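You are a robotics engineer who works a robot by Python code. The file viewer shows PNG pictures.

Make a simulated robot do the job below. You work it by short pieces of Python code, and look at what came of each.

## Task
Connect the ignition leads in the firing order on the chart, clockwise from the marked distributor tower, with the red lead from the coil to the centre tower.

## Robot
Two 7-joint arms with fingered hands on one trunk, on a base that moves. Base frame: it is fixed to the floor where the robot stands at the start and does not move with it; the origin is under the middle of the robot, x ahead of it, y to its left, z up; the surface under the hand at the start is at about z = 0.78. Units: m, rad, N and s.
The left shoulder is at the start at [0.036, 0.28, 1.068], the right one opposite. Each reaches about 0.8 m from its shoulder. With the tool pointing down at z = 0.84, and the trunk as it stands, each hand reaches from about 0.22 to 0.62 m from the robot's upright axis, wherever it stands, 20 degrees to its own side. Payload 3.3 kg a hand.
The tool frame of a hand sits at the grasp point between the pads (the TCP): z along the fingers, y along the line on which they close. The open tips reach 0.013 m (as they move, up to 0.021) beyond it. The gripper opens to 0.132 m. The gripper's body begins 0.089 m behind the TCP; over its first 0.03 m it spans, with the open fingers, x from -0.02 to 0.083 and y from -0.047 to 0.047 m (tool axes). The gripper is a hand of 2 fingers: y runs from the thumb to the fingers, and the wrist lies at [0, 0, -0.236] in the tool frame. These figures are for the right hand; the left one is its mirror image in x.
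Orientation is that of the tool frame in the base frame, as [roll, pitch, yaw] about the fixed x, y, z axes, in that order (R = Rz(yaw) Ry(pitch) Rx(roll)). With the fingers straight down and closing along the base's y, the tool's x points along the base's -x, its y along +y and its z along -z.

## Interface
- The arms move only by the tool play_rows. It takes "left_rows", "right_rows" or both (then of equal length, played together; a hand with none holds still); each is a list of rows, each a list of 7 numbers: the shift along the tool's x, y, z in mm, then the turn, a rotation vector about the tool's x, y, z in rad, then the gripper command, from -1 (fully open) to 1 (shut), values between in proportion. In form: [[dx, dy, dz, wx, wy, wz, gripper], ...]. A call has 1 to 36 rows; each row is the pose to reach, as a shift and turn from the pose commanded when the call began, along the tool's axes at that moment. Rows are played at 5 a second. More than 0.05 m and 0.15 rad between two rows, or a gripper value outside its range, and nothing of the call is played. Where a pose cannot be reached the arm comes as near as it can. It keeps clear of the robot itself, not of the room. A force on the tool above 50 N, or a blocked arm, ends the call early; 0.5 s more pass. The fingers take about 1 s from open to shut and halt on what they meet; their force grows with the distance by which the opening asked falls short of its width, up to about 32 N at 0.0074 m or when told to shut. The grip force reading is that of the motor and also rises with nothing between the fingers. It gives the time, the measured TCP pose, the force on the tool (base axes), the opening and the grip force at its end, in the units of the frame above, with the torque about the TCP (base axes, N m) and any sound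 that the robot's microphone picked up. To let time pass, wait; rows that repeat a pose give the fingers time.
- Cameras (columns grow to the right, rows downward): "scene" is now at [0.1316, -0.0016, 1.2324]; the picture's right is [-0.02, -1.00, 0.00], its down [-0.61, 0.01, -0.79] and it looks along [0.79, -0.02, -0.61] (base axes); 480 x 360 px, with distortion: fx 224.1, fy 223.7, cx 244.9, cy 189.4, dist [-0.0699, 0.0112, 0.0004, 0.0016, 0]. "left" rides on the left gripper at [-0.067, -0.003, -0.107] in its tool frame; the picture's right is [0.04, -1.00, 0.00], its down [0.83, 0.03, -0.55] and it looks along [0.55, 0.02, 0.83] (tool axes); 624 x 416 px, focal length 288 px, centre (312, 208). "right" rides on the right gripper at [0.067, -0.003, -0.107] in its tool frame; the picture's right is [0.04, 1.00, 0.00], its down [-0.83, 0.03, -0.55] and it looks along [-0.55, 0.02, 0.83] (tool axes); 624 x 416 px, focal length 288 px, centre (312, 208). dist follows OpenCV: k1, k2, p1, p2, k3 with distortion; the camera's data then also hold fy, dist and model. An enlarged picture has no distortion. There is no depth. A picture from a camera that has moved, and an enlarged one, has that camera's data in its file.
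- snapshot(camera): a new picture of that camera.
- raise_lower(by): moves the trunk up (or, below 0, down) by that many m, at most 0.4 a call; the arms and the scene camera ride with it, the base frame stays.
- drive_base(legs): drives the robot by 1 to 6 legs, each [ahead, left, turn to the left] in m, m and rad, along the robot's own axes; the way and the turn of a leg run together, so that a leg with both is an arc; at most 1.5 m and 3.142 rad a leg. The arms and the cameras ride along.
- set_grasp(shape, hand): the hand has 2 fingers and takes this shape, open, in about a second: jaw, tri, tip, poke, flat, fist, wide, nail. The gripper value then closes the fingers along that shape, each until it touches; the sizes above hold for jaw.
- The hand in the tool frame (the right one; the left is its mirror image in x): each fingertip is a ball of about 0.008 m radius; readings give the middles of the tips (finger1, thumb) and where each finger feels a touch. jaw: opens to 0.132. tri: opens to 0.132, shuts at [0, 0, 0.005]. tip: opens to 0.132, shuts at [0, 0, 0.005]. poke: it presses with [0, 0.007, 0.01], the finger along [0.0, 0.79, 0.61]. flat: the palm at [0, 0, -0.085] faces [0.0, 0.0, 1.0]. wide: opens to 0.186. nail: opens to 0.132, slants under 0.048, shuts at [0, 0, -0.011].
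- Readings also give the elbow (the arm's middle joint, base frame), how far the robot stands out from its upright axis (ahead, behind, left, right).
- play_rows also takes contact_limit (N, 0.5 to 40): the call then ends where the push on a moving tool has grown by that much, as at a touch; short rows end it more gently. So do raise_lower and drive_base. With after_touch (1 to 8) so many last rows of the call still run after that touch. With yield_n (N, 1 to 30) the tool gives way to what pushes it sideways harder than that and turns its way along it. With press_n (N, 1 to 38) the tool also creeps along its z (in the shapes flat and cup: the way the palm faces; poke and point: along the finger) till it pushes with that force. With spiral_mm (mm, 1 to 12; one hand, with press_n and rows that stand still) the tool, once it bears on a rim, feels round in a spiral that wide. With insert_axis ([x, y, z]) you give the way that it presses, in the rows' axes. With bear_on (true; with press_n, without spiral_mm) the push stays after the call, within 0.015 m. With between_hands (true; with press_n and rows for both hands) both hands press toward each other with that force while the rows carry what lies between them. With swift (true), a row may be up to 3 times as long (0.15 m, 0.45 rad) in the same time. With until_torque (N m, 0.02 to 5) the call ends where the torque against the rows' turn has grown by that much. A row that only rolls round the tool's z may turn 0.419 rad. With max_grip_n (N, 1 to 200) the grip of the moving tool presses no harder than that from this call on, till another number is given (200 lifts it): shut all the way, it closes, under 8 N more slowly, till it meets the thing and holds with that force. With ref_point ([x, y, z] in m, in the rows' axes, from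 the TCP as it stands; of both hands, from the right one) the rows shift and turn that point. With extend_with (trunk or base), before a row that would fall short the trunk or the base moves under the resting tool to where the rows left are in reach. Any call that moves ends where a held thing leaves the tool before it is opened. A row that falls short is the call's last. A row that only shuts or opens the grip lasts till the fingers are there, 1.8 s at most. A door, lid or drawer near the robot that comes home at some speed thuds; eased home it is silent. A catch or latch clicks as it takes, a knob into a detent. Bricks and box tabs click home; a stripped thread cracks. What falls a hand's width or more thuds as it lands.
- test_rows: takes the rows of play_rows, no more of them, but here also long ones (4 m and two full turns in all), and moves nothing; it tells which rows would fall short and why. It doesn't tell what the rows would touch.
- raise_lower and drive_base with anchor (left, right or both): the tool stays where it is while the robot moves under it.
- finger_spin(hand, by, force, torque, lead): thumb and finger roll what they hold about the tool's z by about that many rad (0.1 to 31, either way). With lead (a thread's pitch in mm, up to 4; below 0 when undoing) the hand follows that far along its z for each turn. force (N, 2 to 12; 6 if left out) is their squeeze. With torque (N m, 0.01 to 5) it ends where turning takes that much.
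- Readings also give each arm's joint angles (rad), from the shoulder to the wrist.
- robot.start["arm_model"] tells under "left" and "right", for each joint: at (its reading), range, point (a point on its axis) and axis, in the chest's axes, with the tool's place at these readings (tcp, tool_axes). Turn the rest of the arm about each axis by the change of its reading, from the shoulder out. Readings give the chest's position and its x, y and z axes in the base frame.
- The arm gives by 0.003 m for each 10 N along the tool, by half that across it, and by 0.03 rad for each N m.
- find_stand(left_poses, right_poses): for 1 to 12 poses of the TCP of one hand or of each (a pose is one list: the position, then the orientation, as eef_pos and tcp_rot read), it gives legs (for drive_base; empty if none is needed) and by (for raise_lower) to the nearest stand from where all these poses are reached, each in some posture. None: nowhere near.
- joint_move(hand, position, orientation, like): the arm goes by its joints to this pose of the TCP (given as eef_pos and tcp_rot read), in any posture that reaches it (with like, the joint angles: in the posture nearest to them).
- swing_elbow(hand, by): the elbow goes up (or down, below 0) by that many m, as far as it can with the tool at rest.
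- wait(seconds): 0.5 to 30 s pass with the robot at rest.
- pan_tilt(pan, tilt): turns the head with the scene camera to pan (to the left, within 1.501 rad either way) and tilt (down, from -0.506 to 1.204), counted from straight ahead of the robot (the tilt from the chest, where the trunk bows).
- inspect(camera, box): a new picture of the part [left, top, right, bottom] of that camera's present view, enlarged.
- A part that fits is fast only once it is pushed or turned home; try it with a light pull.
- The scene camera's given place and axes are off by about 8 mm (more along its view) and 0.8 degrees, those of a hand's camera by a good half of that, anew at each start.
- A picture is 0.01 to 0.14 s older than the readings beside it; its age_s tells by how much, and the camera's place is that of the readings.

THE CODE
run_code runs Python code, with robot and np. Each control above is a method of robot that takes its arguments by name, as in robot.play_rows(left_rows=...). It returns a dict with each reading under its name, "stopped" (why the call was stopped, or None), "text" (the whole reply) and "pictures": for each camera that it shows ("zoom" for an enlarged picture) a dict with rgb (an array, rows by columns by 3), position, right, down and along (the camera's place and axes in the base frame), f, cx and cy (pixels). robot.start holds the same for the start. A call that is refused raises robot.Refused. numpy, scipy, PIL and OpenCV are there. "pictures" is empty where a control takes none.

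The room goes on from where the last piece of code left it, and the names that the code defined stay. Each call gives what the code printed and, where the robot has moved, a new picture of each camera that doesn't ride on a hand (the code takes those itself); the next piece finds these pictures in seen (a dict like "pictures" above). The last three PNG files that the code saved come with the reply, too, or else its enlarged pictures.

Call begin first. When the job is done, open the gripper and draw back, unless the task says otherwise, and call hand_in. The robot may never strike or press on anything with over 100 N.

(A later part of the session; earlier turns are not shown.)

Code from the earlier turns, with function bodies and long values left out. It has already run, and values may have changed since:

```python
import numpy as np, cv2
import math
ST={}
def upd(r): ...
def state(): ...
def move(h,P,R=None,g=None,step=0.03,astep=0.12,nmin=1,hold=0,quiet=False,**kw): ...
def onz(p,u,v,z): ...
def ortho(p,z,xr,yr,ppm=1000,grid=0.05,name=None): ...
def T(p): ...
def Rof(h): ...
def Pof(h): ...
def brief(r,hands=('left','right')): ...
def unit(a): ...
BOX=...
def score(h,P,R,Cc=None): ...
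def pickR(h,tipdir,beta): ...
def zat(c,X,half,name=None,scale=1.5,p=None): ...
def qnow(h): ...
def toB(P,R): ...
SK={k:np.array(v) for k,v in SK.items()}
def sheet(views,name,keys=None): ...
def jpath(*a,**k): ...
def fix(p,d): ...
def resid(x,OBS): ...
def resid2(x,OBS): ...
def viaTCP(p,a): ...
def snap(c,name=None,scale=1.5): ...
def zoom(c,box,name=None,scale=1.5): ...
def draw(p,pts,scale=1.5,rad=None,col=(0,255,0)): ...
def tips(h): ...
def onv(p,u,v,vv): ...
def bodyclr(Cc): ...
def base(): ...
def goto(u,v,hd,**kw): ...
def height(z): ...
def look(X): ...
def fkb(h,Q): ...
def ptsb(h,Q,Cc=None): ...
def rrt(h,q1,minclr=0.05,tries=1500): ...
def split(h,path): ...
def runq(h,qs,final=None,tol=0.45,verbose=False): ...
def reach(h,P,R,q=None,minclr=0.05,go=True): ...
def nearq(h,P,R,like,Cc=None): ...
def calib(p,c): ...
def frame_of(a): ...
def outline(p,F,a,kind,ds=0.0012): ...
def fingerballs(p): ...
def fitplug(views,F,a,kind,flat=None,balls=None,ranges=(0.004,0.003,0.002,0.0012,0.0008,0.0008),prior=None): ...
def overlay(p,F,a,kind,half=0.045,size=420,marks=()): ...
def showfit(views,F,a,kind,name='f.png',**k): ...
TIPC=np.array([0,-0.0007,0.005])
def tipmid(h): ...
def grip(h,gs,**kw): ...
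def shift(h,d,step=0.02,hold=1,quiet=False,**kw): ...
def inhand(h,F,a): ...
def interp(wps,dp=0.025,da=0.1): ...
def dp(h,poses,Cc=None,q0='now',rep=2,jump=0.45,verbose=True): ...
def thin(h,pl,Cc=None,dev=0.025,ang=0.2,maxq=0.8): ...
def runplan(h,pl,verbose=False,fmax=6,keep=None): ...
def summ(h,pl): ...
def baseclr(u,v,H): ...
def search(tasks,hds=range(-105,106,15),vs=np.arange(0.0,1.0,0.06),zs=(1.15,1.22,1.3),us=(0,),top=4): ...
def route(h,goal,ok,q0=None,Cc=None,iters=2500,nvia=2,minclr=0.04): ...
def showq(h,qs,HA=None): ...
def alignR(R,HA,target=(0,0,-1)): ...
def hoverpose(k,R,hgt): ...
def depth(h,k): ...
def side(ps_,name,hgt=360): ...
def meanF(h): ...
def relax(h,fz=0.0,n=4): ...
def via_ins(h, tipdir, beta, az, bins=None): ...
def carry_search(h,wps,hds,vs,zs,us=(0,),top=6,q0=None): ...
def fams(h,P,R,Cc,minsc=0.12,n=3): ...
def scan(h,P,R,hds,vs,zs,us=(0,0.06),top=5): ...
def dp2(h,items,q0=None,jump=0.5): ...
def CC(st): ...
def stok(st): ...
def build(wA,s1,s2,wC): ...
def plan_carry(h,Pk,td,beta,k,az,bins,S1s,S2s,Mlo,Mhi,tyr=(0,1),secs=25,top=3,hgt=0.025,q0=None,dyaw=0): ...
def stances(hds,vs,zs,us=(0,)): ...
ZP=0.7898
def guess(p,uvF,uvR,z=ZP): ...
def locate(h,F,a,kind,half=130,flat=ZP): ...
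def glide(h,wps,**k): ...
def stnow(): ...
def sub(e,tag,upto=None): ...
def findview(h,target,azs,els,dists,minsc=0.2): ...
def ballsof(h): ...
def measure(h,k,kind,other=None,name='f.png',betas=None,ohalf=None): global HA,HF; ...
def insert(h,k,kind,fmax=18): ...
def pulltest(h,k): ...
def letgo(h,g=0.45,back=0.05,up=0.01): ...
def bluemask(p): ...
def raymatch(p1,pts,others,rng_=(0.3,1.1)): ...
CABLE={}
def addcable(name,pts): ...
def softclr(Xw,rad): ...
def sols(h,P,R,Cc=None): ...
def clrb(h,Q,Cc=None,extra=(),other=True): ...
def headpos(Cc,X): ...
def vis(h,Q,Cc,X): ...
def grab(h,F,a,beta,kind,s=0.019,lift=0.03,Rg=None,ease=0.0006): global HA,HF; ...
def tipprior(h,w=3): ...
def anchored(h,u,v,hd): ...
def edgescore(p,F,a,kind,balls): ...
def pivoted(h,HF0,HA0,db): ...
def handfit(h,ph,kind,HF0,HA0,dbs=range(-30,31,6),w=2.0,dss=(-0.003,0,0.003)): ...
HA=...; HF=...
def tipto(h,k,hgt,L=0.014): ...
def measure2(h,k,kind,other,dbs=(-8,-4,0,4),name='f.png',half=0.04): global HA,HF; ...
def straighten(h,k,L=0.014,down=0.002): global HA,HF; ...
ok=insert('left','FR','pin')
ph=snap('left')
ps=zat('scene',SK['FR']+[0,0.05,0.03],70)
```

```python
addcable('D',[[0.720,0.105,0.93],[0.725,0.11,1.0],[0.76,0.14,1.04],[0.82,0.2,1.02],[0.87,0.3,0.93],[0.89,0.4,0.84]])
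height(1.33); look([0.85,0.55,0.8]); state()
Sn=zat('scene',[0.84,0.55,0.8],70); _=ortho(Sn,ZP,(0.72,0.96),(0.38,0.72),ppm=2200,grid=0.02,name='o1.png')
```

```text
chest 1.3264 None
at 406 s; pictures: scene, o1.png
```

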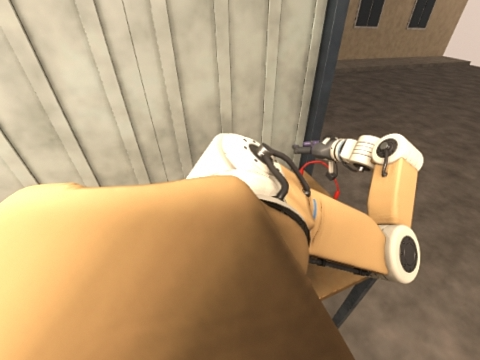

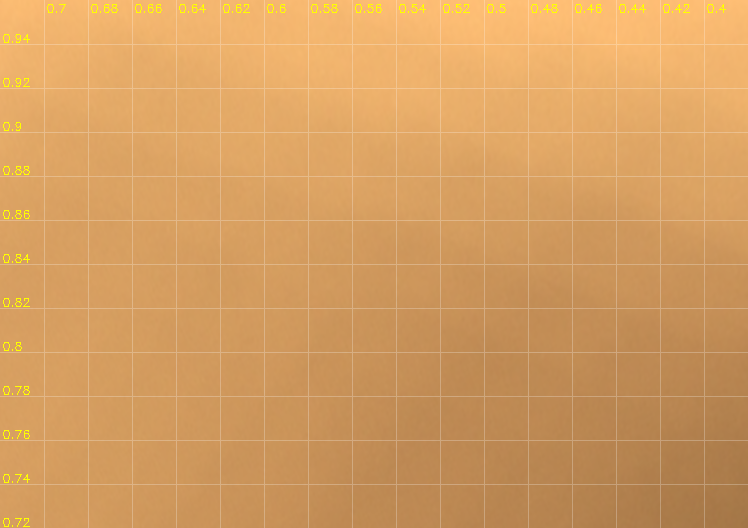

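```python
Dc=CABLE.pop('D'); Cc_=CABLE.pop('C'); CABLE['C']=Cc_[:-5]; CABLE['D']=Dc[:-8]
PkN=[0.89,0.515,0.795]
res=plan_carry('left',PkN,[0,1,0],42,'c4',-95,42,stances((-90,-80,-70),np.arange(0.18,0.42,0.04),(1.14,1.2,1.25)),stances((-90,-80,-70),np.arange(0.3,0.56,0.04),(1.2,1.25,1.3),(0,0.04)),[0.72,0.35,0.98],[0.84,0.5,1.08],secs=25,top=4)
```

```text
tried 314 stands 54 108
J 0.15 minsc 0.24 end 0.24 [  0.16   0.38 -80.     1.2 ] [  0.12   0.46 -80.     1.25] [0.84 0.49 1.  ] tp 0.11 ty 1.00 [1.3 0.8 2.2 1.  0.7 0.6 0.9] [ 2.7  1.2  2.1  1.9  0.8  0.  -0. ]
J 0.16 minsc 0.24 end 0.24 [  0.16   0.38 -80.     1.2 ] [  0.12   0.46 -80.     1.25] [0.84 0.5  1.02] tp 0.13 ty 0.75 [1.3 0.8 2.2 1.  0.7 0.6 0.9] [ 2.7  1.2  2.1  1.9  0.8  0.  -0. ]
J 0.16 minsc 0.24 end 0.24 [  0.16   0.38 -80.     1.2 ] [  0.12   0.46 -80.     1.25] [0.84 0.49 0.99] tp 0.22 ty 0.96 [1.3 0.8 2.3 1.1 0.6 0.6 0.8] [ 2.7  1.2  2.1  1.9  0.8  0.  -0. ]
J 0.17 minsc 0.24 end 0.24 [  0.16   0.38 -80.     1.2 ] [  0.12   0.46 -80.     1.25] [0.84 0.5  1.01] tp 0.06 ty 0.92 [1.3 0.8 2.2 1.  0.7 0.6 0.9] [ 2.7  1.2  2.1  1.9  0.8  0.  -0. ]
at 406 s; pictures: none, as the robot has not moved
```

```python
s1=(0.158,0.37,-80,1.2); Rp=pickR('left',[0,1,0],42)
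qh=nearq('left',[0.87,0.52,0.99],Rp,[1.9,0.7,1.9,1.3,0.5,0.6,0.5],CC(s1)); print(qh.round(2))
qs=split('left',rrt('left',qh,0.06)); showq('left',qs)
ok=runq('left',qs)
if ok:
    goto(*s1[:3]); height(1.22); state(); print(Pof('left')); p=snap('left','a.png',1.25)
```

```text
[1.98 0.65 1.7  1.56 0.49 0.71 0.36]
[ 1.2   0.12  1.11  1.64  1.02  0.25 -1.76] [0.71 0.16 1.21] z [ 0.9   0.27 -0.34]  [0.175, 0.058]
[ 1.46  0.29  1.3   1.61  0.84  0.4  -1.06] [0.76 0.24 1.22] z [ 0.78  0.45 -0.43]  [0.172, 0.082]
[ 1.72  0.47  1.5   1.58  0.67  0.55 -0.35] [0.77 0.31 1.18] z [ 0.58  0.56 -0.59]  [0.171, 0.102]
[1.98 0.65 1.7  1.56 0.49 0.71 0.36] [0.74 0.35 1.12] z [ 0.31  0.57 -0.76]  [0.157, 0.119]
t=410.9 stopped=None
 left P [0.739  0.352  1.1178] z [ 0.312  0.572 -0.758] y [-0.882  0.471 -0.007] F [ 0.4 -0.8  0. ] T [ 0.03 -0.02  0.  ] open 0.0273 gf 0.1
    q [1.962, 0.649, 1.7, 1.56, 0.508, 0.688, 0.374] elb [0.43 0.2  1.41]
base [  0.154   0.365 -80.073] stopped None
chest 1.2222 None
[0.86760186 0.51326266 1.0064    ]
at 418 s; pictures: scene, a.png
```

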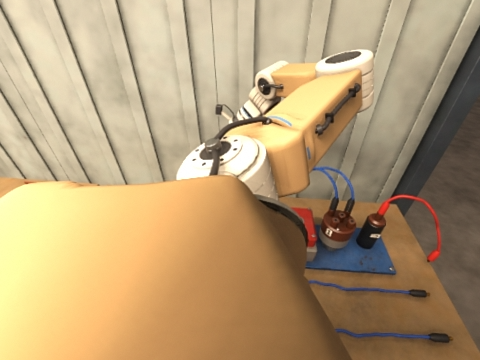

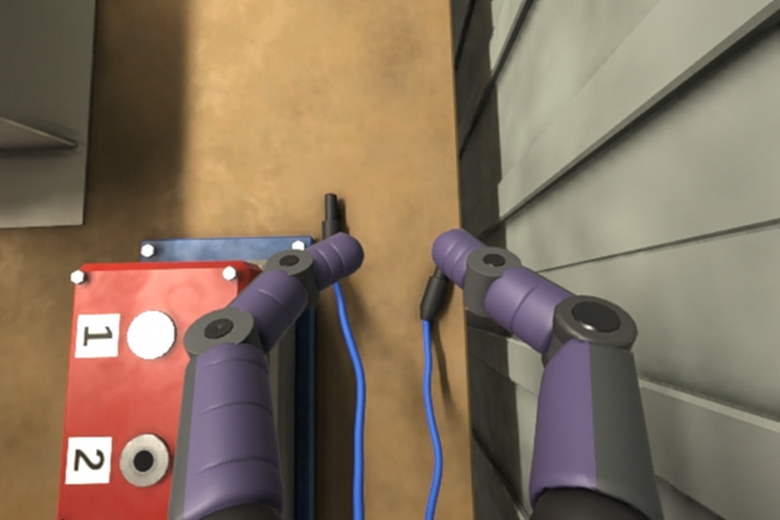

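```python
grip('left',[0.3]*4)
F,a=guess(p,(438/1.25,280/1.25),(427/1.25,318/1.25)); print(F,a)
Rg=pickR('left',a,42)
glide('left',[(F-0.019*a+[-0.03,0.02,0.16],Rg)]); state(); pa=zat('left',F,100)
glide('left',[(F-0.019*a+[0,0,0.09],Rg)]); state(); pb=zat('left',F,120)
F1,a1,qq=fitplug([pb],F,a,'nose',flat=ZP,ranges=(0.006,0.004,0.003,0.002,0.001)); print(F1,a1,edgescore(pb,F1,a1,'nose',[]))
F2,a2,qq=fitplug([pa,pb],F1,a1,'nose'); print(F2,a2,edgescore(pb,F2,a2,'nose',[]))
showfit([pa,pb],F2,a2,'nose',half=0.055,size=400)
```

```text
[0.90985689 0.51769089 0.7898    ] [0.32502531 0.94570532 0.        ]
cost 0.15 minsc 0.68 endsc 0.68 q0 [1.91 0.65 1.65 1.54 0.64 0.67 0.44] qend [1.84 0.62 1.88 1.76 0.35 0.26 0.12] segs 1
t=419.9 stopped=None
 left P [0.8733 0.519  0.9501] z [ 0.215  0.635 -0.742] y [-0.946  0.323  0.002] F [ 0.3 -0.1  0.1] T [ 0.    0.03 -0.01] open 0.0478 gf 0.1
    q [1.798, 0.613, 1.861, 1.758, 0.408, 0.251, 0.141] elb [0.66 0.2  1.26]
cost 0.12 minsc 0.34 endsc 0.34 q0 [1.85 0.61 1.88 1.76 0.35 0.27 0.12] qend [1.79 0.78 2.23 1.5  0.04 0.36 0.12] segs 1
t=421.5 stopped=None
 left P [0.9036 0.499  0.879 ] z [ 0.214  0.633 -0.744] y [-0.946  0.323  0.003] F [0.3 0.2 0. ] T [ 0.02  0.01 -0.03] open 0.0478 gf 0.0
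    q [1.752, 0.768, 2.194, 1.492, 0.112, 0.363, 0.15] elb [0.68 0.23 1.23]
[0.91109539 0.51723322 0.78979759] [3.59426681e-01 9.33173215e-01 4.60389385e-04] 0.7948834896087646
[0.9112356  0.51804368 0.78565523] [0.35525523 0.93205241 0.07121812] 0.7596527934074402
at 422 s; pictures: scene, f.png
```

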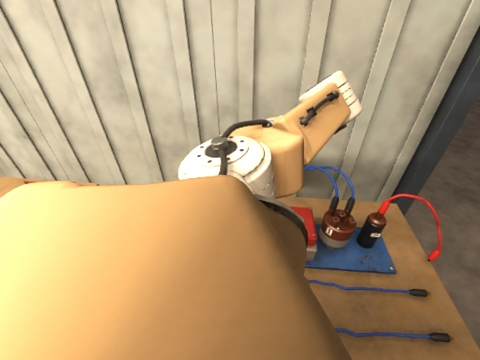

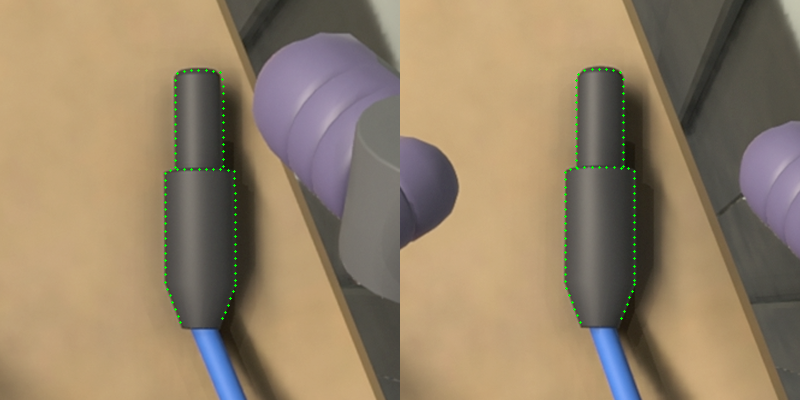

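```python
PROF={'pin':[[(-0.0425,0.005),(-0.031,0.0093),(0,0.0093)],[(0,0.0039),(0.0125,0.0039),(0.0142,0.0024)]],
      'nose':[[(-0.0425,0.005),(-0.031,0.0093),(0,0.0093)],[(0,0.0062),(0.0255,0.0062),(0.027,0.005)]]}
F,a=F1,unit([a1[0],a1[1],0]); Rg=pickR('left',a,38); G=F-0.019*a
grip('left',[0.45]*3)
if glide('left',[(G-Rg@TIPC+[0,0,0.035],Rg)]):
    F,a,p2=locate('left',F,a,'nose'); print(edgescore(p2,F,a,'nose',[]))
    grab('left',F,a,38,'nose',ease=0.0006)
```

```text
cost 0.07 minsc 0.21 endsc 0.21 q0 [1.79 0.78 2.22 1.49 0.05 0.37 0.12] qend [1.67 0.85 2.36 1.42 0.07 0.3  0.12] segs 1
t=424.1 stopped=None
 left P [0.9017 0.4981 0.8291] z [ 0.226  0.577 -0.785] y [-0.932  0.362 -0.002] F [-0.2 -0.5  0.9] T [0.01 0.02 0.  ] open 0.0366 gf 0.0
    q [1.625, 0.831, 2.332, 1.419, 0.129, 0.288, 0.162] elb [0.69 0.25 1.2 ]
plug [0.9108 0.5192 0.7898] [0.359 0.933 0.001] 0.91
0.7888896465301514
touch at [0.9046 0.4999 0.7917] aim [0.9039 0.5015 0.7898] True [None, [0.0047, -0.0299, 0.0142]]
grip 0.023 32.4 [[0.0004, 0.009, 0.0017], [-0.0001, -0.0095, 0.0017]]
t=432.8 stopped=None
 left P [0.9013 0.4982 0.8261] z [ 0.216  0.571 -0.792] y [-0.933  0.359  0.004] F [0.6 0.1 0.5] T [0.   0.03 0.01] open 0.0230 gf 31.9
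    q [1.47, 0.768, 2.229, 1.381, 0.377, 0.265, 0.326] elb [0.68 0.24 1.18]
  >> left_touch: [[0.0002, 0.0075, 0.0017], [-0.0003, -0.0098, 0.0022]]
  >> left joints allow a turn about the tool's z of: [4.189, -3.142]
0.94
in hand: F [-14.4  -1.3  16. ] axis [-0.828  0.001  0.56 ] beta 34.1 tips at s=-19.5 off [-1.9  0.1 -2.9]
at 433 s; pictures: scene, f.png
```

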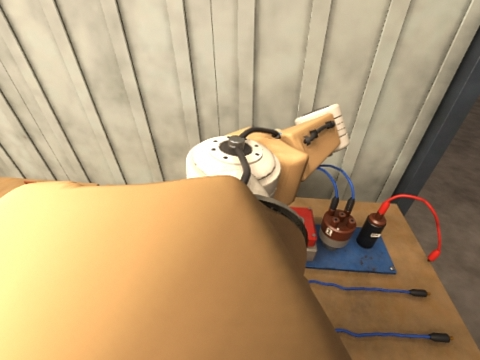

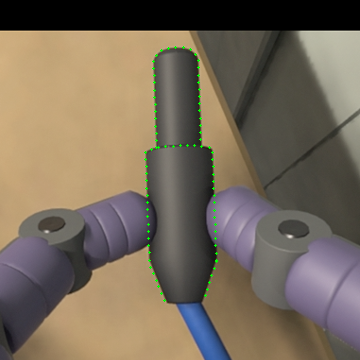

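```python
def track(h,kind,dbs=(-12,-6,0,6,12),name=None):
    global HF,HA
    state(); ph=zat(h,tipmid(h)+0.015*(Rof(h)@HA),180); F1,a1,s=handfit(h,ph,kind,HF,HA,dbs,dss=(0,)); HF,HA=inhand(h,F1,a1); print('axis',a1.round(2))
    im=overlay(ph,F1,a1,kind,0.05,360)
    if name: side([im,snap(h)],name,360)
    return F1,a1
f=via_ins('left',a,36,-100,36)
ok=glide('left',[([0.895,0.495,0.90],f(0.12,0)),([0.85,0.47,0.98],f(0.3,0.3)),([0.78,0.41,1.02],f(0.5,0.6))],verbose=True)
look([0.75,0.25,1.0]); track('left','nose',name='f.png')
```

```text
cost 0.39 minsc 0.34 endsc 0.34 q0 [1.45 0.74 2.2  1.39 0.43 0.26 0.36] qend [ 2.56  0.66  1.27  1.89  1.13  0.56 -0.04] segs 2
0 [0.871 0.483 0.939] dq 0.04 F [-0.2  0.2 -1.2] 0.023
1 [0.78  0.411 1.02 ] dq 0.01 F [ 0.5  0.1 -1. ] 0.023
t=436.2 stopped=None
 left P [0.7801 0.4107 1.0202] z [-0.032 -0.147 -0.989] y [-0.969  0.248 -0.006] F [ 0.5  0.1 -1. ] T [-0.03  0.   -0.01] open 0.0230 gf 32.6
    q [2.546, 0.668, 1.267, 1.895, 1.129, 0.543, -0.049] elb [0.65 0.31 1.4 ]
  >> left_touch: [[0.001, 0.0077, 0.0019], [-0.0001, -0.0099, 0.0026]]
[(0.77, 36.9), (0.76, 32.6), (0.76, 32.8), (0.76, 36.6), (0.71, 28.4)]
in hand: F [-13.4  -1.3  16.7] axis [-0.799  0.008  0.601] beta 36.9 tips at s=-19.3 off [-2.2  0.3 -2.9]
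axis [ 0.16  0.67 -0.72]
at 438 s; pictures: scene, f.png
```

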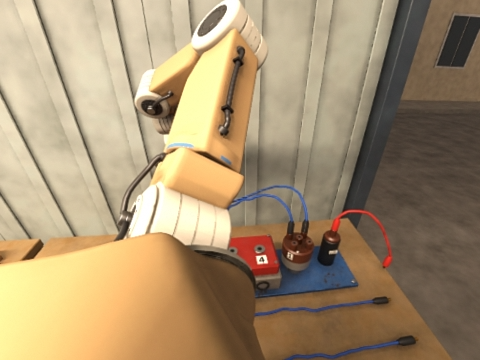

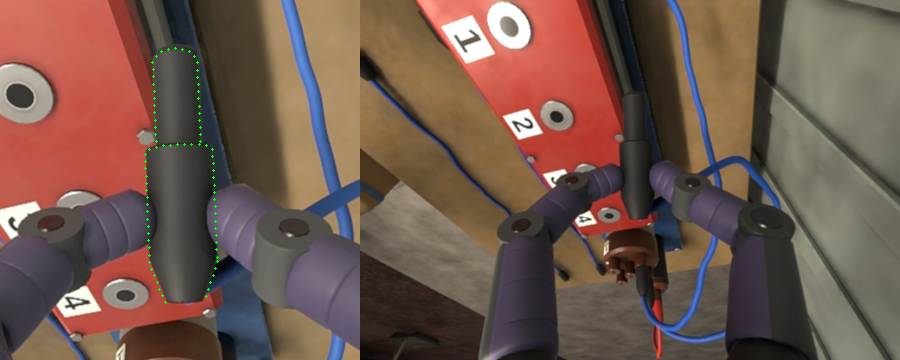

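```python
f=via_ins('left',a,36,-108,36)
P,R=hoverpose('c4',f(1),0.07)
ok=glide('left',[([0.73,0.32,1.02],f(0.7,1)),(P+[0,0.01,0.02],f(0.88,1)),(P,R)],verbose=True)
track('left','nose',dbs=(-18,-12,-6,0,6,12),name='f.png')
```

```text
break at 9 11 [0.7   0.252 0.996]
[(0.77, 37.4), (0.77, 32.5), (0.77, 32.5), (0.76, 36.9), (0.76, 32.7), (0.72, 28.2)]
in hand: F [-13.2  -1.3  16.9] axis [-0.794  0.01   0.607] beta 37.4 tips at s=-19.3 off [-2.2  0.3 -2.9]
axis [ 0.16  0.67 -0.73]
at 439 s; pictures: scene, f.png
```

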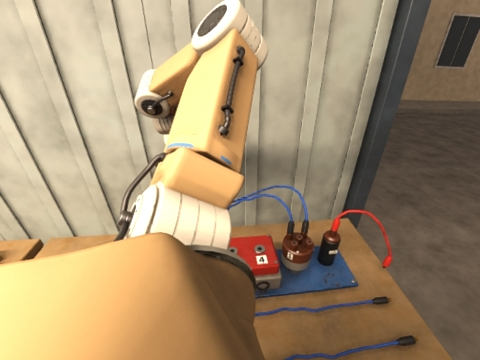

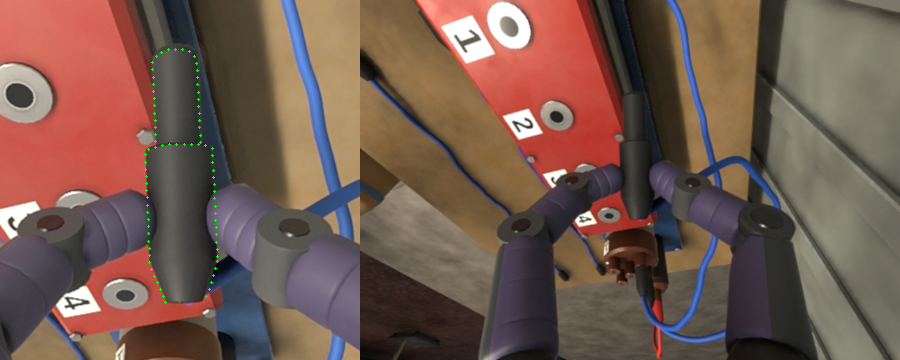

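```python
def restance(h,wps,cands,top=3,see=None,wv=4):
    M=(Pof(h),Rof(h)); s1=stnow(); out=[]
    for s2 in cands:
        if not stok(s2) or score(h,*wps[-1],CC(s2))<0.12: continue
        pl=dp2(h,build([M],s1,s2,wps),qnow(h))
        if pl:
            vv=0.03 if see is None else float(vis(h,pl['q'][-1:],CC(s2),see)[0]); out.append((pl['cost']-3*min(pl['sc'].min(),0.25)-2*min(pl['sc'][-1],0.4)-wv*5*min(vv,0.02),pl['sc'].min(),pl['sc'][-1],vv,s2,pl))
    out.sort(key=lambda o:o[0])
    for o in out[:top]: print('J %.2f min %.2f end %.2f vis %.3f'%o[:4],o[4],o[5]['q'][-1].round(2))
    return out
def apply_stance(h,s2):
    if abs(s2[3]-ST['chest position'][2])>0.012:
        r=upd(robot.raise_lower(by=float(s2[3]-ST['chest position'][2]),anchor=h))
        if r['stopped']: brief(r,(h,)); return False
    return not anchored(h,*s2[:3])['stopped']
BOX['engine']=([0.64,0.195,0.78],[0.76,0.525,0.893])
f=via_ins('left',a,36,-102,36); P,R=hoverpose('c4',f(1),0.07)
wps=[([0.73,0.32,1.02],f(0.7,1)),(P+[0,0.01,0.02],f(0.88,1)),(P,R),(P-[0,0,0.07],R)]
o=restance('left',wps,stances((-100,-90,-80,-70,-60),np.arange(0.3,0.62,0.04),(1.2,1.26,1.32),(0,0.04,0.08)),see=SK['c4']+[0,0,0.02])
```

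```text
J -1.27 min 0.28 end 0.30 vis 0.066 (0.1, 0.58, -90, 1.26) [2.56 1.34 2.27 1.55 0.84 0.19 0.12]
J -1.26 min 0.27 end 0.31 vis 0.063 (0.073, 0.34, -70, 1.26) [ 2.55  1.37  2.26  1.45  0.9   0.52 -0.04]
J -1.23 min 0.22 end 0.34 vis 0.068 (0.1, 0.58, -90, 1.2) [2.51 1.09 2.09 1.65 1.12 0.11 0.28]
at 439 s; pictures: none, as the robot has not moved
```

```python
if apply_stance('left',o[1][4]):
    ok=glide('left',wps[:-1],verbose=True); look([0.72,0.22,0.95])
    track('left','nose',dbs=(-18,-12,-6,0,6,12),name='f.png')
```

```text
[  0.076   0.339 -69.989   1.258]
t=442.3 stopped=None
 left P [0.7819 0.4106 1.0199] z [-0.039 -0.153 -0.987] y [-0.968  0.25  -0.001] F [ 0.3 -0.6 -0.5] T [-0.02 -0.04  0.  ] open 0.0219 gf 32.1
    q [2.447, 0.796, 1.707, 1.4, 1.025, 0.654, 0.239] elb [0.6  0.38 1.39]
  >> left_touch: [[0.0005, 0.0067, 0.0024], [-0.0003, -0.0108, 0.003]]
cost 0.21 minsc 0.27 endsc 0.28 q0 [2.5  0.8  1.73 1.41 0.94 0.69 0.2 ] qend [2.58 1.12 2.01 1.58 1.18 0.45 0.12] segs 2
0 [0.7   0.256 1.007] dq 0.05 F [-0.4 -0.  -0.4] 0.0219
1 [0.701 0.249 0.987] dq 0.01 F [-0.6  0.  -0.1] 0.0219
t=444.6 stopped=None
 left P [0.701  0.249  0.9871] z [-0.158 -0.779 -0.607] y [-0.978  0.207 -0.011] F [-0.6  0.  -0.1] T [0.03 0.02 0.01] open 0.0219 gf 32.0
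    q [2.573, 1.119, 2.009, 1.58, 1.196, 0.442, 0.12] elb [0.63 0.44 1.34]
  >> left_touch: [[-0.0005, 0.0073, 0.0021], [0.0, -0.0112, 0.0022]]
[(0.93, 30.9), (0.92, 31.4), (0.92, 31.8), (0.92, 31.2), (0.9, 31.9), (0.86, 34.9)]
in hand: F [-15.2  -1.6  15.8] axis [-0.858  0.019  0.514] beta 30.9 tips at s=-19.7 off [-1.9  0.4 -3.2]
axis [ 0.01  0.11 -0.99]
at 447 s; pictures: scene, f.png
```

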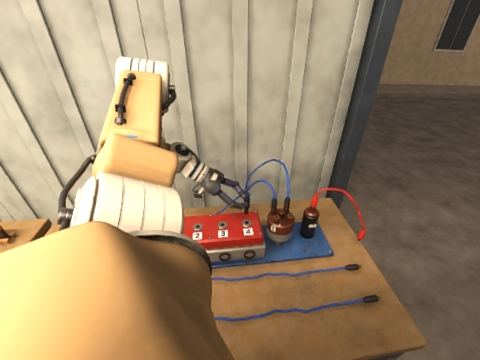

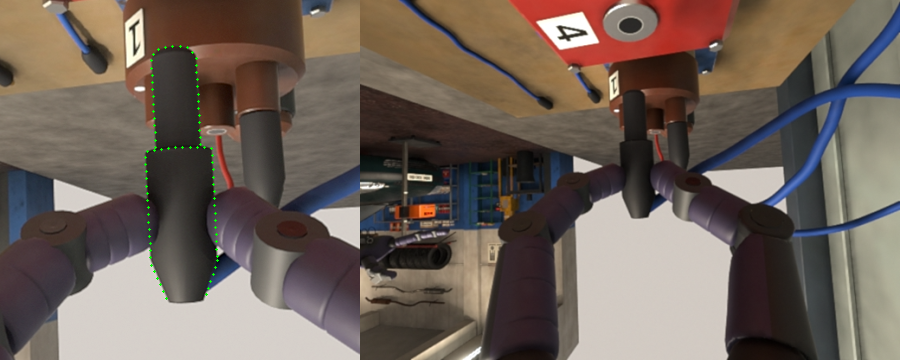

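```python
r=shift('left',tipto('left','c4',0.013,0.027),step=0.008,contact_limit=4,quiet=True)
F,a,vs=measure2('left','c4','nose','scene',dbs=(-4,0,4),half=0.05)
ps=zat('scene',SK['c4']+[0,0.04,0.05],55,'a.png',1.5)
```

```text
[(0.86, 30.9), (0.86, 31.0), (0.86, 31.0)]
hand: tip [ 0.9  0.3 13.5] [ 0.015  0.111 -0.994]
hole scene (array([0.2, 0.1, 0. ]), 0.83)
other: tip [-0.3 -3.6 12.8] [-0.     0.046 -0.999] 0.92
both: tip [ 0.3 -3.6 12. ] [ 0.007  0.045 -0.999] [0.2, 0.2]
in hand: F [-15.   -1.5  18.5] axis [-0.822  0.012  0.569] beta 34.7 tips at s=-21.3 off [-2.7  0.2 -3.9]
at 449 s; pictures: scene, f.png, a.png
```

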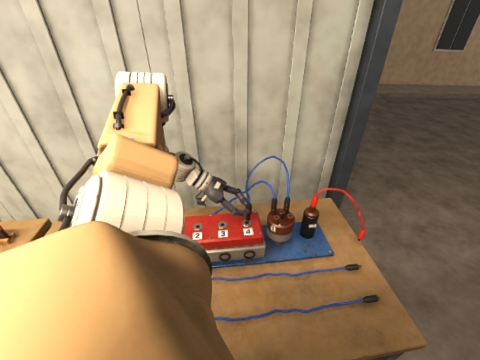

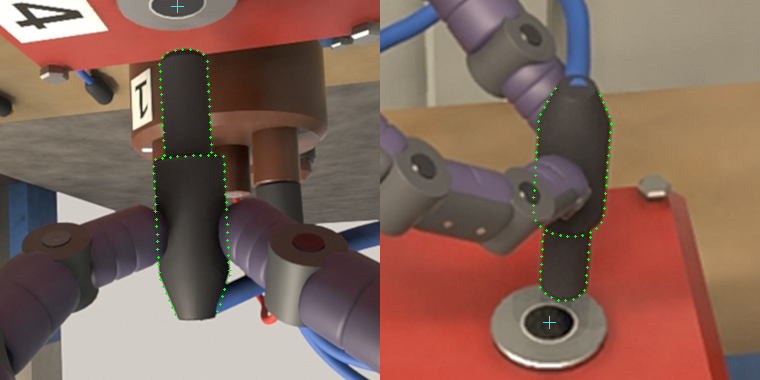

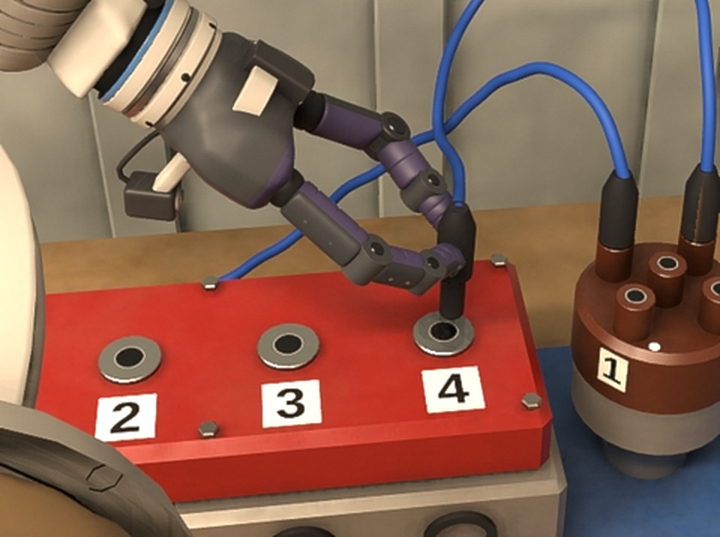

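```python
P,R=hoverpose('c4',Rof('left'),0.027+0.008); move('left',P,R,step=0.004,astep=0.03,hold=2,quiet=True)
F,a,vs=measure2('left','c4','nose','scene',dbs=(0,),half=0.04)
```

```text
[(0.87, 31.0)]
hand: tip [ 0.  -0.3  8.9] [ 0.009  0.067 -0.998]
hole scene (array([ 0.6, -0. ,  0. ]), 0.74)
other: tip [-0.3 -1.2  8.7] [-0.004 -0.006 -1.   ] 0.89
both: tip [-0.1 -1.2  8.6] [-0.004 -0.006 -1.   ] [0.0, 0.0]
in hand: F [-15.7  -1.5  16.1] axis [-0.816  0.017  0.578] beta 35.3 tips at s=-20.5 off [-1.3  0.3 -1.8]
at 450 s; pictures: scene, f.png
```

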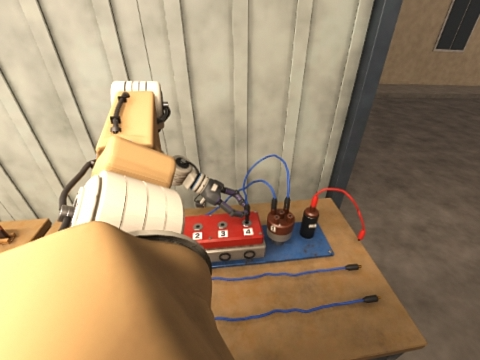

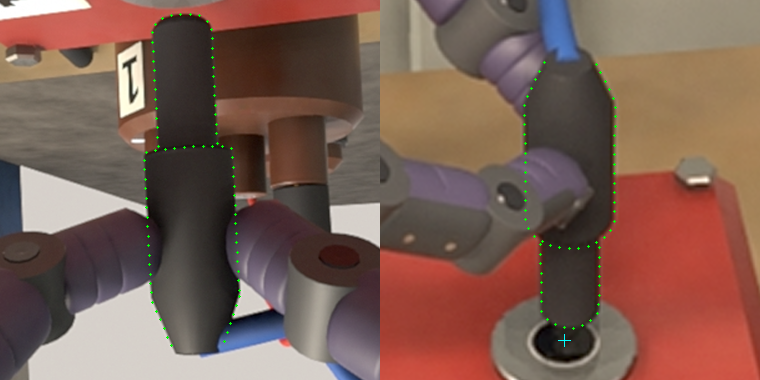

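```python
shift('left',[0,0.0011,0],quiet=True)
ok=insert('left','c4','nose'); print(ok)
ph=zat('left',SK['c4']+[0,0,0.015],130); ps=zat('scene',SK['c4']+[0,0.05,0.025],50); side([ph,ps],'a.png',330)
```

```text
first [ 1.2  1.5 14.5] True [-0.2 -0.9 -1. ] False
t=460.4 stopped=None
 left P [0.6992 0.248  0.9159] z [-0.16  -0.807 -0.568] y [-0.978  0.206 -0.018] F [-0.2  0.8  9.5] T [-0.03  0.    0.03] open 0.0224 gf 32.3
    q [2.482, 1.396, 2.288, 1.422, 0.995, 0.52, -0.023] elb [0.63 0.48 1.27]
  >> left_touch: [[0.0002, 0.0069, 0.0021], [0.0001, -0.0111, 0.0024]]
  >> left joints allow a turn about the tool's z of: [3.142, -2.967]
  >> heard: snap
second [ 0.5  1.6 -1.5]
True
at 461 s; pictures: scene, a.png
```

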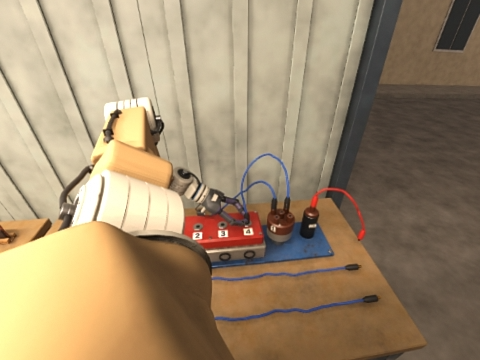

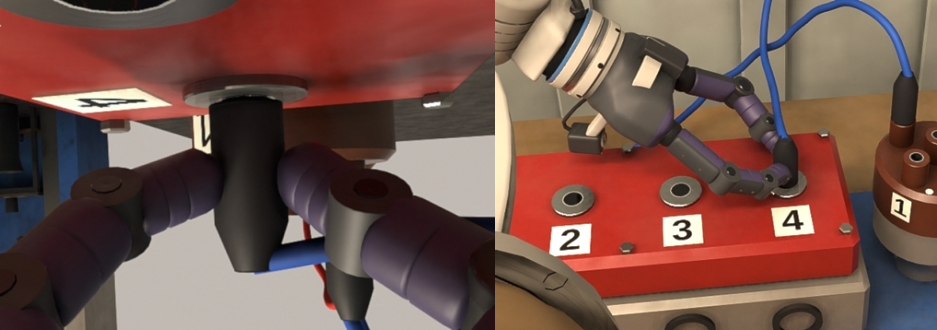

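```python
pulltest('left','c4'); r=letgo('left',0.52,0.05,0.015)
r=shift('left',[0,0.03,0.06],quiet=True)
ps=zat('scene',SK['c4']+[0.03,-0.05,0.05],75); side([ps,snap('left')],'a.png',380)
```

```text
pull [-0.5 -0.8 -1.2] [ 0.2  2.  -1.2] [0.2 2.  0.3]
t=477.4 stopped=None
 left P [0.7086 0.2986 0.9309] z [-0.162 -0.804 -0.572] y [-0.979  0.206 -0.012] F [-0.4 -0.  -0.2] T [-0.01  0.02  0.03] open 0.0318 gf 0.1
    q [2.492, 1.407, 2.068, 1.295, 1.265, 0.539, 0.12] elb [0.63 0.49 1.26]
  >> left joints allow a turn about the tool's z of: [3.142, -2.967]
at 479 s; pictures: scene, a.png
```

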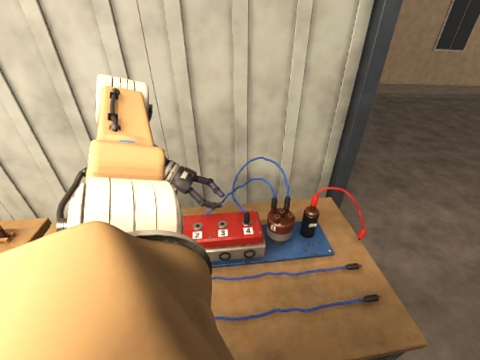

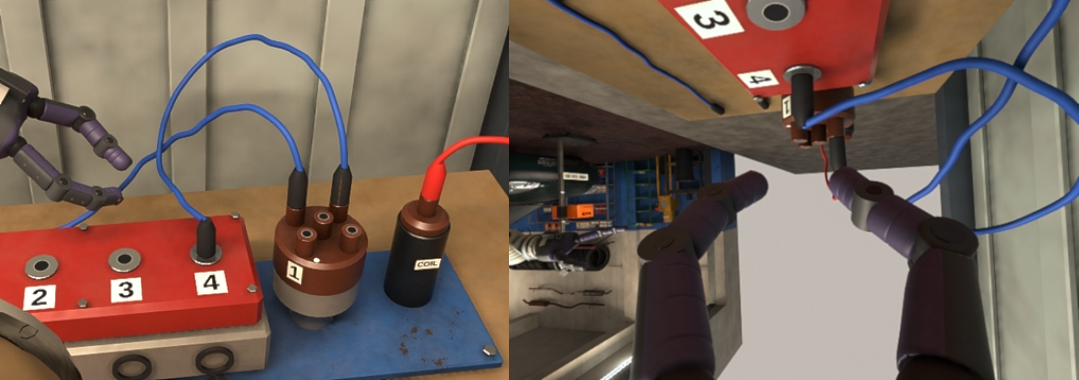

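```python
S_a=snap('scene'); L_a=snap('left')
raymatch(S_a,[(240,205),(234,196),(232,185),(238,170),(258,157),(275,165),(286,182)],[L_a],(0.5,1.2))
addcable('D',[[0.720,0.105,0.93],[0.725,0.11,1.0],[0.76,0.13,1.05],[0.83,0.2,1.07],[0.89,0.28,1.0],[0.86,0.32,0.93],[0.78,0.29,0.92],[0.70,0.242,0.94],[0.70,0.242,0.9]])
Rp=pickR('left',[0,1,0],30)
ok=glide('left',[([0.72,0.42,1.06],Rof('left')),([0.78,0.54,1.05],Rp)])
if ok:
    goto(0.15,0.40,-75); height(1.2); grip('left',[0.2]*3); state(); print(Pof('left')); p=snap('left','a.png',1.25)
```

```text
(240, 205)  | [0.751 0.258 0.927]
(234, 196)  | [0.813 0.273 0.919]
(232, 185)  | [0.792 0.28  0.983] [0.849 0.277 0.943]
(238, 170)  | [0.818 0.256 1.025]
(258, 157)  | [0.916 0.171 1.017]
(275, 165)  | 
(286, 182)  | [0.95  0.035 0.868] [0.979 0.025 0.848]
break at 1 21 [0.711 0.343 1.006]
at 479 s; pictures: none, as the robot has not moved
```

```python
print(qnow('left'))
addcable('D',[[0.720,0.105,0.93],[0.725,0.11,1.0],[0.76,0.11,1.04],[0.85,0.14,1.05],[0.90,0.2,1.02],[0.86,0.275,0.95],[0.81,0.273,0.92],[0.70,0.242,0.94],[0.70,0.242,0.9]])
q=nearq('left',[0.75,0.55,1.05],Rp,[2.0,0.7,1.7,1.4,0.6,0.6,0.4]); print(q.round(2))
ok=reach('left',[0.75,0.55,1.05],Rp,q,minclr=0.04)
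if ok:
    goto(0.15,0.40,-75); height(1.2); grip('left',[0.2]*3); state(); print(Pof('left')); p=snap('left','a.png',1.25)
```

```text
[2.786 1.276 1.63  1.346 1.475 0.546 0.229]
[2.04 0.52 1.58 1.7  0.73 0.57 0.28]
t=481.7 stopped=None
 left P [0.7502 0.551  1.0494] z [-0.001  0.499 -0.867] y [-1.    -0.002 -0.001] F [ 0.7 -0.4 -0.2] T [-0.02 -0.01  0.01] open 0.0318 gf 0.0
    q [2.011, 0.527, 1.576, 1.696, 0.766, 0.548, 0.295] elb [0.58 0.27 1.35]
base [  0.151   0.404 -74.687] stopped None
chest 1.1981 None
[0.84281276 0.55552163 0.9917    ]
at 487 s; pictures: scene, a.png
```

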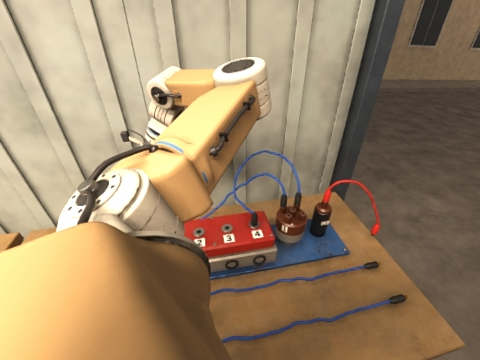

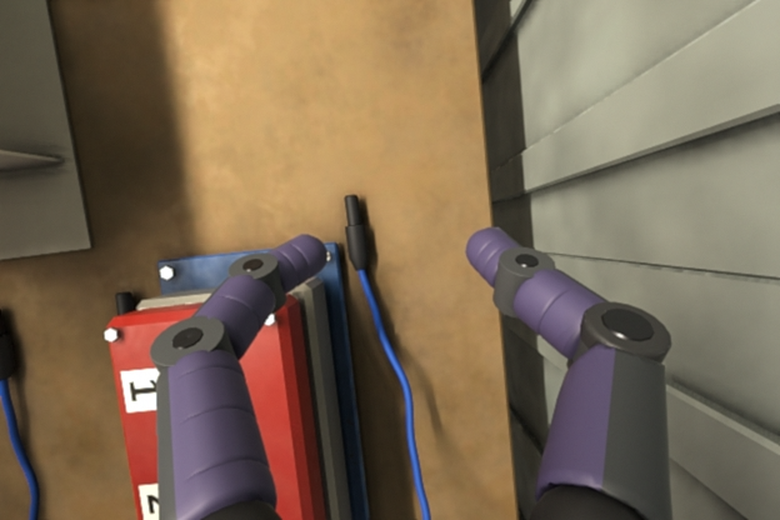

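```python
F,a=guess(p,(354/1.25,225/1.25),(361/1.25,268/1.25)); F,a,p1=locate('left',F,a,'nose',90)
print('plate corner',onz(p,339/1.25,243/1.25,0.79).round(3),'block corner',onz(p,322/1.25,280/1.25,0.85).round(3))
Rg=pickR('left',a,28)
if glide('left',[(F+0.01*a+[0,0,0.15],Rg),(F+0.01*a-Rg@TIPC+[0,0,0.06],Rg)]):
    grip('left',[0.5]*3); F,a,p2=locate('left',F,a,'nose',170); _=ortho(p2,0.79,(0.74,0.86),(0.5,0.64),ppm=4000,grid=0.01,name='o1.png')
```

```text
plug [0.8087 0.578  0.7898] [-0.009  1.     0.   ] 0.96
plate corner [0.792 0.563 0.79 ] block corner [0.784 0.537 0.85 ]
cost 0.11 minsc 0.43 endsc 0.43 q0 [1.93 0.54 1.5  1.68 0.93 0.5  0.36] qend [1.84 0.72 1.98 1.73 0.52 0.29 0.36] segs 2
t=490.0 stopped=None
 left P [0.8085 0.5866 0.8544] z [-0.007  0.469 -0.883] y [-1.    -0.006  0.005] F [-0.3 -0.6 -0.2] T [-0.01 -0.01  0.03] open 0.0531 gf 0.1
    q [1.799, 0.719, 1.974, 1.719, 0.567, 0.279, 0.375] elb [0.69 0.31 1.23]
plug [0.8079 0.5805 0.7898] [-0.01  1.   -0.  ] 0.94
at 492 s; pictures: scene, o1.png
```

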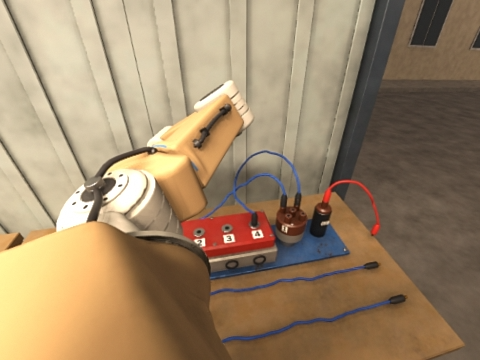

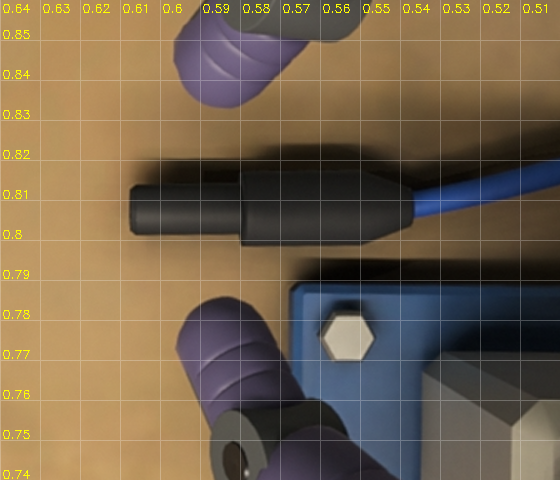

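```python
Rg=pickR('left',a,24); G=F+0.012*a
r=move('left',G-Rg@TIPC+[0,0,0.008],Rg,step=0.006,hold=1,contact_limit=4)
if not r['stopped']:
    r=shift('left',[0,0,-0.011],step=0.001,contact_limit=2.5,hold=0,quiet=True); print(tipmid('left').round(4),r.get('left_touch'))
    shift('left',[0,0,0.0006],quiet=True)
    r=grip('left',[0.6,0.7,0.78,0.85,0.9,0.9]); print(r['left_opening'],r['left_finger_force'])
    shift('left',[0,0,0.003],quiet=True)
    r=shift('left',[0.047,0.002,0],step=0.006,contact_limit=4,quiet=True); print(r['stopped'])
    shift('left',[0,0,-0.003],step=0.001,quiet=True)
    grip('left',[0.8,0.7,0.6,0.45,0.45])
    shift('left',[0,-0.02,0.06],step=0.01,quiet=True)
    F,a,p2=locate('left',F+[0.047,0.002,0],a,'nose',150); showfit([p2],F,a,'nose',half=0.06,size=380)
```

```text
t=494.4 stopped=None
 left P [0.8068 0.5897 0.8012] z [-0.007  0.412 -0.911] y [-1.    -0.013  0.001] F [0.3 0.7 0. ] T [-0.01 -0.    0.01] open 0.0335 gf 0.0
    q [1.691, 0.831, 2.14, 1.623, 0.541, 0.208, 0.398] elb [0.7  0.34 1.2 ]
  >> left joints allow a turn about the tool's z of: [3.84, -3.142]
[0.8071 0.5907 0.7907] [None, [0.0046, -0.0281, 0.0137]]
0.0143 5.1
None
plug [0.8553 0.5824 0.7898] [ 0.028  1.    -0.   ] 0.95
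at 509 s; pictures: scene, f.png
```

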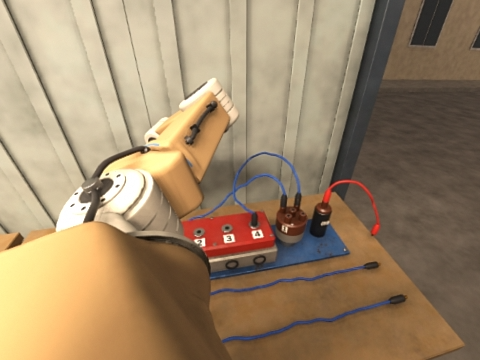

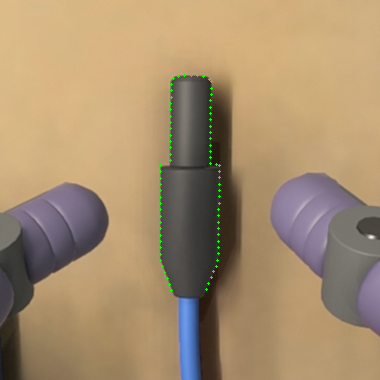

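```python
Rg=pickR('left',a,42); G=F-0.019*a
if glide('left',[(G-Rg@TIPC+[0,0,0.035],Rg)]):
    F,a,p2=locate('left',F,a,'nose')
    if grab('left',F,a,42,'nose'):
        f=via_ins('left',a,42,-100,42); P,R=hoverpose('c3',f(1),0.06)
        wA=[([0.85,0.56,0.90],f(0.1,0)),([0.82,0.53,0.98],f(0.3,0.3)),([0.77,0.47,1.01],f(0.5,0.6))]
        wps=[([0.72,0.39,1.01],f(0.75,1)),(P,R),(P-[0,0,0.06],R)]
        summ('left',dp('left',interp([(Pof('left'),Rof('left'))]+wA),jump=0.6))
```

```text
cost 0.09 minsc 0.50 endsc 0.50 q0 [1.85 0.82 1.96 1.48 0.62 0.42 0.44] qend [1.44 0.6  2.06 1.34 0.64 0.51 0.76] segs 1
t=510.3 stopped=None
 left P [0.8532 0.5602 0.8279] z [ 0.014  0.67  -0.742] y [-1.     0.027  0.006] F [ 0.7  0.6 -0.8] T [-0.04  0.01  0.  ] open 0.0352 gf 0.1
    q [1.424, 0.602, 2.065, 1.337, 0.651, 0.506, 0.766] elb [0.67 0.29 1.15]
plug [0.8547 0.5809 0.7898] [0.027 1.    0.001] 0.92
touch at [0.8535 0.5614 0.7899] aim [0.8542 0.5619 0.7898] True [[0.0049, 0.0251, 0.014], None]
grip 0.0193 32.7 [[-0.0008, 0.008, 0.0027], [0.0, -0.0095, 0.0032]]
t=519.7 stopped=None
 left P [0.8546 0.5601 0.8238] z [ 0.02   0.669 -0.743] y [-1.     0.027 -0.003] F [ 0.5  0.2 -0.9] T [0.01 0.   0.  ] open 0.0193 gf 31.9
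    q [1.414, 0.602, 2.075, 1.332, 0.648, 0.497, 0.775] elb [0.66 0.29 1.14]
  >> left_touch: [[0.0004, 0.0081, 0.003], [0.0, -0.0092, 0.0031]]
  >> left joints allow a turn about the tool's z of: [4.189, -2.793]
0.97
in hand: F [-13.2  -0.2  16.8] axis [-0.775  0.003  0.632] beta 39.2 tips at s=-19.0 off [-1.3  0.6 -1.6]
cost 0.35 minsc 0.37 endsc 0.37 q0 [1.44 0.6  2.08 1.34 0.62 0.51 0.76] qend [2.6  0.46 1.47 1.99 0.83 0.59 0.04] segs 2
at 520 s; pictures: scene, f.png
```

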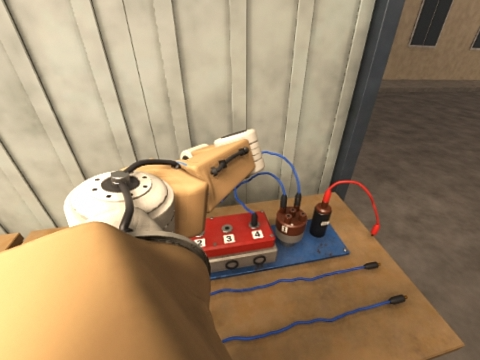

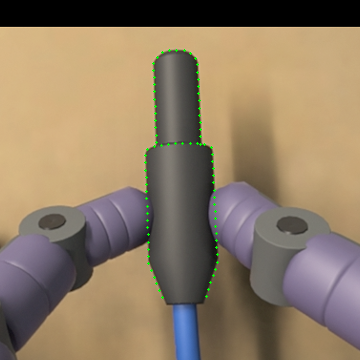

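```python
CABLE['C']=CABLE['C'][:9]
ok=glide('left',wA)
if ok:
    o=restance('left',wps,stances((-80,-70,-60),np.arange(0.34,0.54,0.04),(1.2,1.26),(0.04,0.08)),see=SK['c3']+[0,0,0.02],top=2)
    if apply_stance('left',o[0][4]):
        ok=glide('left',wps[:-1]); look([0.72,0.3,0.95])
        track('left','nose',dbs=(-12,-6,0,6))
        r=shift('left',tipto('left','c3',0.015,0.027),step=0.008,contact_limit=4,quiet=True)
        F,a,vs=measure2('left','c3','nose','scene',dbs=(-3,0,3),half=0.05)
```

```text
cost 0.35 minsc 0.37 endsc 0.37 q0 [1.44 0.6  2.08 1.34 0.62 0.51 0.76] qend [2.6  0.46 1.47 1.99 0.83 0.59 0.04] segs 2
t=523.2 stopped=None
 left P [0.7714 0.4689 1.0099] z [-0.007 -0.052 -0.999] y [-0.993  0.116  0.001] F [ 0.3  0.7 -0.3] T [0.04 0.   0.03] open 0.0193 gf 31.3
    q [2.578, 0.471, 1.456, 1.988, 0.857, 0.583, 0.04] elb [0.61 0.36 1.4 ]
  >> left_touch: [[-0.0002, 0.0089, 0.0031], [0.0, -0.0085, 0.003]]
J -1.24 min 0.24 end 0.31 vis 0.076 (0.065, 0.34, -60, 1.2) [2.66 1.18 2.24 1.49 0.89 0.65 0.04]
J -1.22 min 0.32 end 0.35 vis 0.063 (0.073, 0.42, -70, 1.26) [ 2.6   1.33  2.21  1.51  0.85  0.48 -0.04]
[  0.069   0.34  -60.592   1.2  ]
t=527.5 stopped=None
 left P [0.7719 0.4685 1.0099] z [-0.009 -0.048 -0.999] y [-0.993  0.115  0.004] F [ 0.1  0.6 -0.6] T [ 0.02 -0.02  0.03] open 0.0193 gf 31.9
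    q [2.485, 0.607, 1.862, 1.386, 0.852, 0.819, 0.326] elb [0.56 0.42 1.36]
  >> left_touch: [[0.0004, 0.0092, 0.0027], [0.0, -0.0089, 0.0034]]
cost 0.15 minsc 0.19 endsc 0.19 q0 [2.47 0.61 1.85 1.36 0.89 0.82 0.36] qend [2.56 0.98 2.05 1.5  1.28 0.56 0.28] segs 2
t=529.7 stopped=None
 left P [0.7023 0.3261 0.9761] z [-0.139 -0.764 -0.63 ] y [-0.984  0.178  0.002] F [-0.2  0.2 -1.4] T [-0.   -0.02  0.02] open 0.0193 gf 31.8
    q [2.569, 0.99, 2.047, 1.499, 1.272, 0.564, 0.274] elb [0.59 0.5  1.31]
  >> left_touch: [[-0.0004, 0.0092, 0.0028], [0.0003, -0.0093, 0.0021]]
[(0.94, 37.7), (0.94, 37.5), (0.93, 38.1), (0.93, 38.1)]
in hand: F [-13.6  -0.1  16.6] axis [-0.791  0.012  0.612] beta 37.7 tips at s=-19.4 off [-1.4  0.6 -1.8]
axis [-0.01  0.03 -1.  ]
[(0.91, 37.8), (0.91, 37.8), (0.91, 37.8)]
hand: tip [ 0.1 -0.4 13.8] [-0.008  0.026 -1.   ]
hole scene (array([0.1, 0.3, 0. ]), 0.83)
other: tip [-0.3 -1.3 13.4] [-0.01  -0.036 -0.999] 0.92
both: tip [-0.1 -1.4 13.4] [-0.015 -0.036 -0.999] [0.1, 0.1]
in hand: F [-14.4   0.1  16.5] axis [-0.75   0.008  0.661] beta 41.4 tips at s=-19.9 off [-0.2 -0.5 -0.3]
at 533 s; pictures: scene, f.png
```

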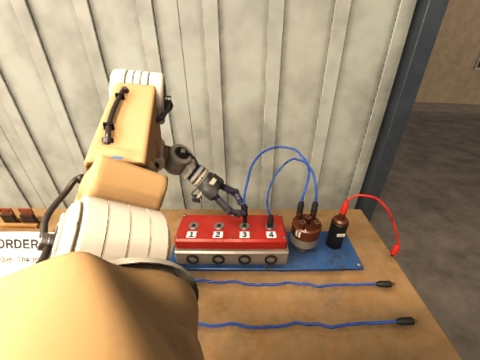

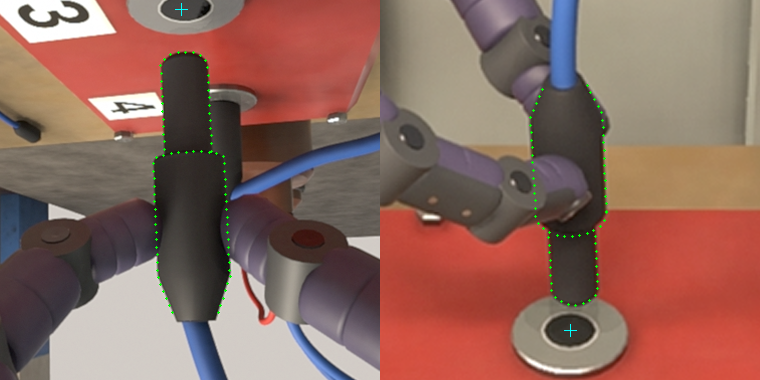

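```python
P,R=hoverpose('c3',Rof('left'),0.027+0.006); move('left',P+[0.0004,0,0],R,step=0.004,astep=0.03,hold=2,quiet=True)
ok=insert('left','c3','nose'); print(ok)
ph=zat('left',SK['c3']+[0,0,0.015],130); ps=zat('scene',SK['c3']+[0,0.0,0.025],50); side([ph,ps],'a.png',300)
```

```text
first [ 0.9  0.4 14. ] True [-0.   0.8 -3.2] False
t=543.5 stopped=None
 left P [0.7013 0.3241 0.9178] z [-0.124 -0.743 -0.658] y [-0.984  0.178 -0.015] F [0.1 2.7 9.6] T [0.01 0.01 0.  ] open 0.0199 gf 31.9
    q [2.423, 1.075, 2.225, 1.48, 1.126, 0.517, 0.143] elb [0.6  0.51 1.27]
  >> left_touch: [[-0.0004, 0.0091, 0.0031], [0.0002, -0.0086, 0.0019]]
  >> left joints allow a turn about the tool's z of: [3.316, -3.142]
second [ 0.5 -0.6  0.5]
False
at 543 s; pictures: scene, a.png
```

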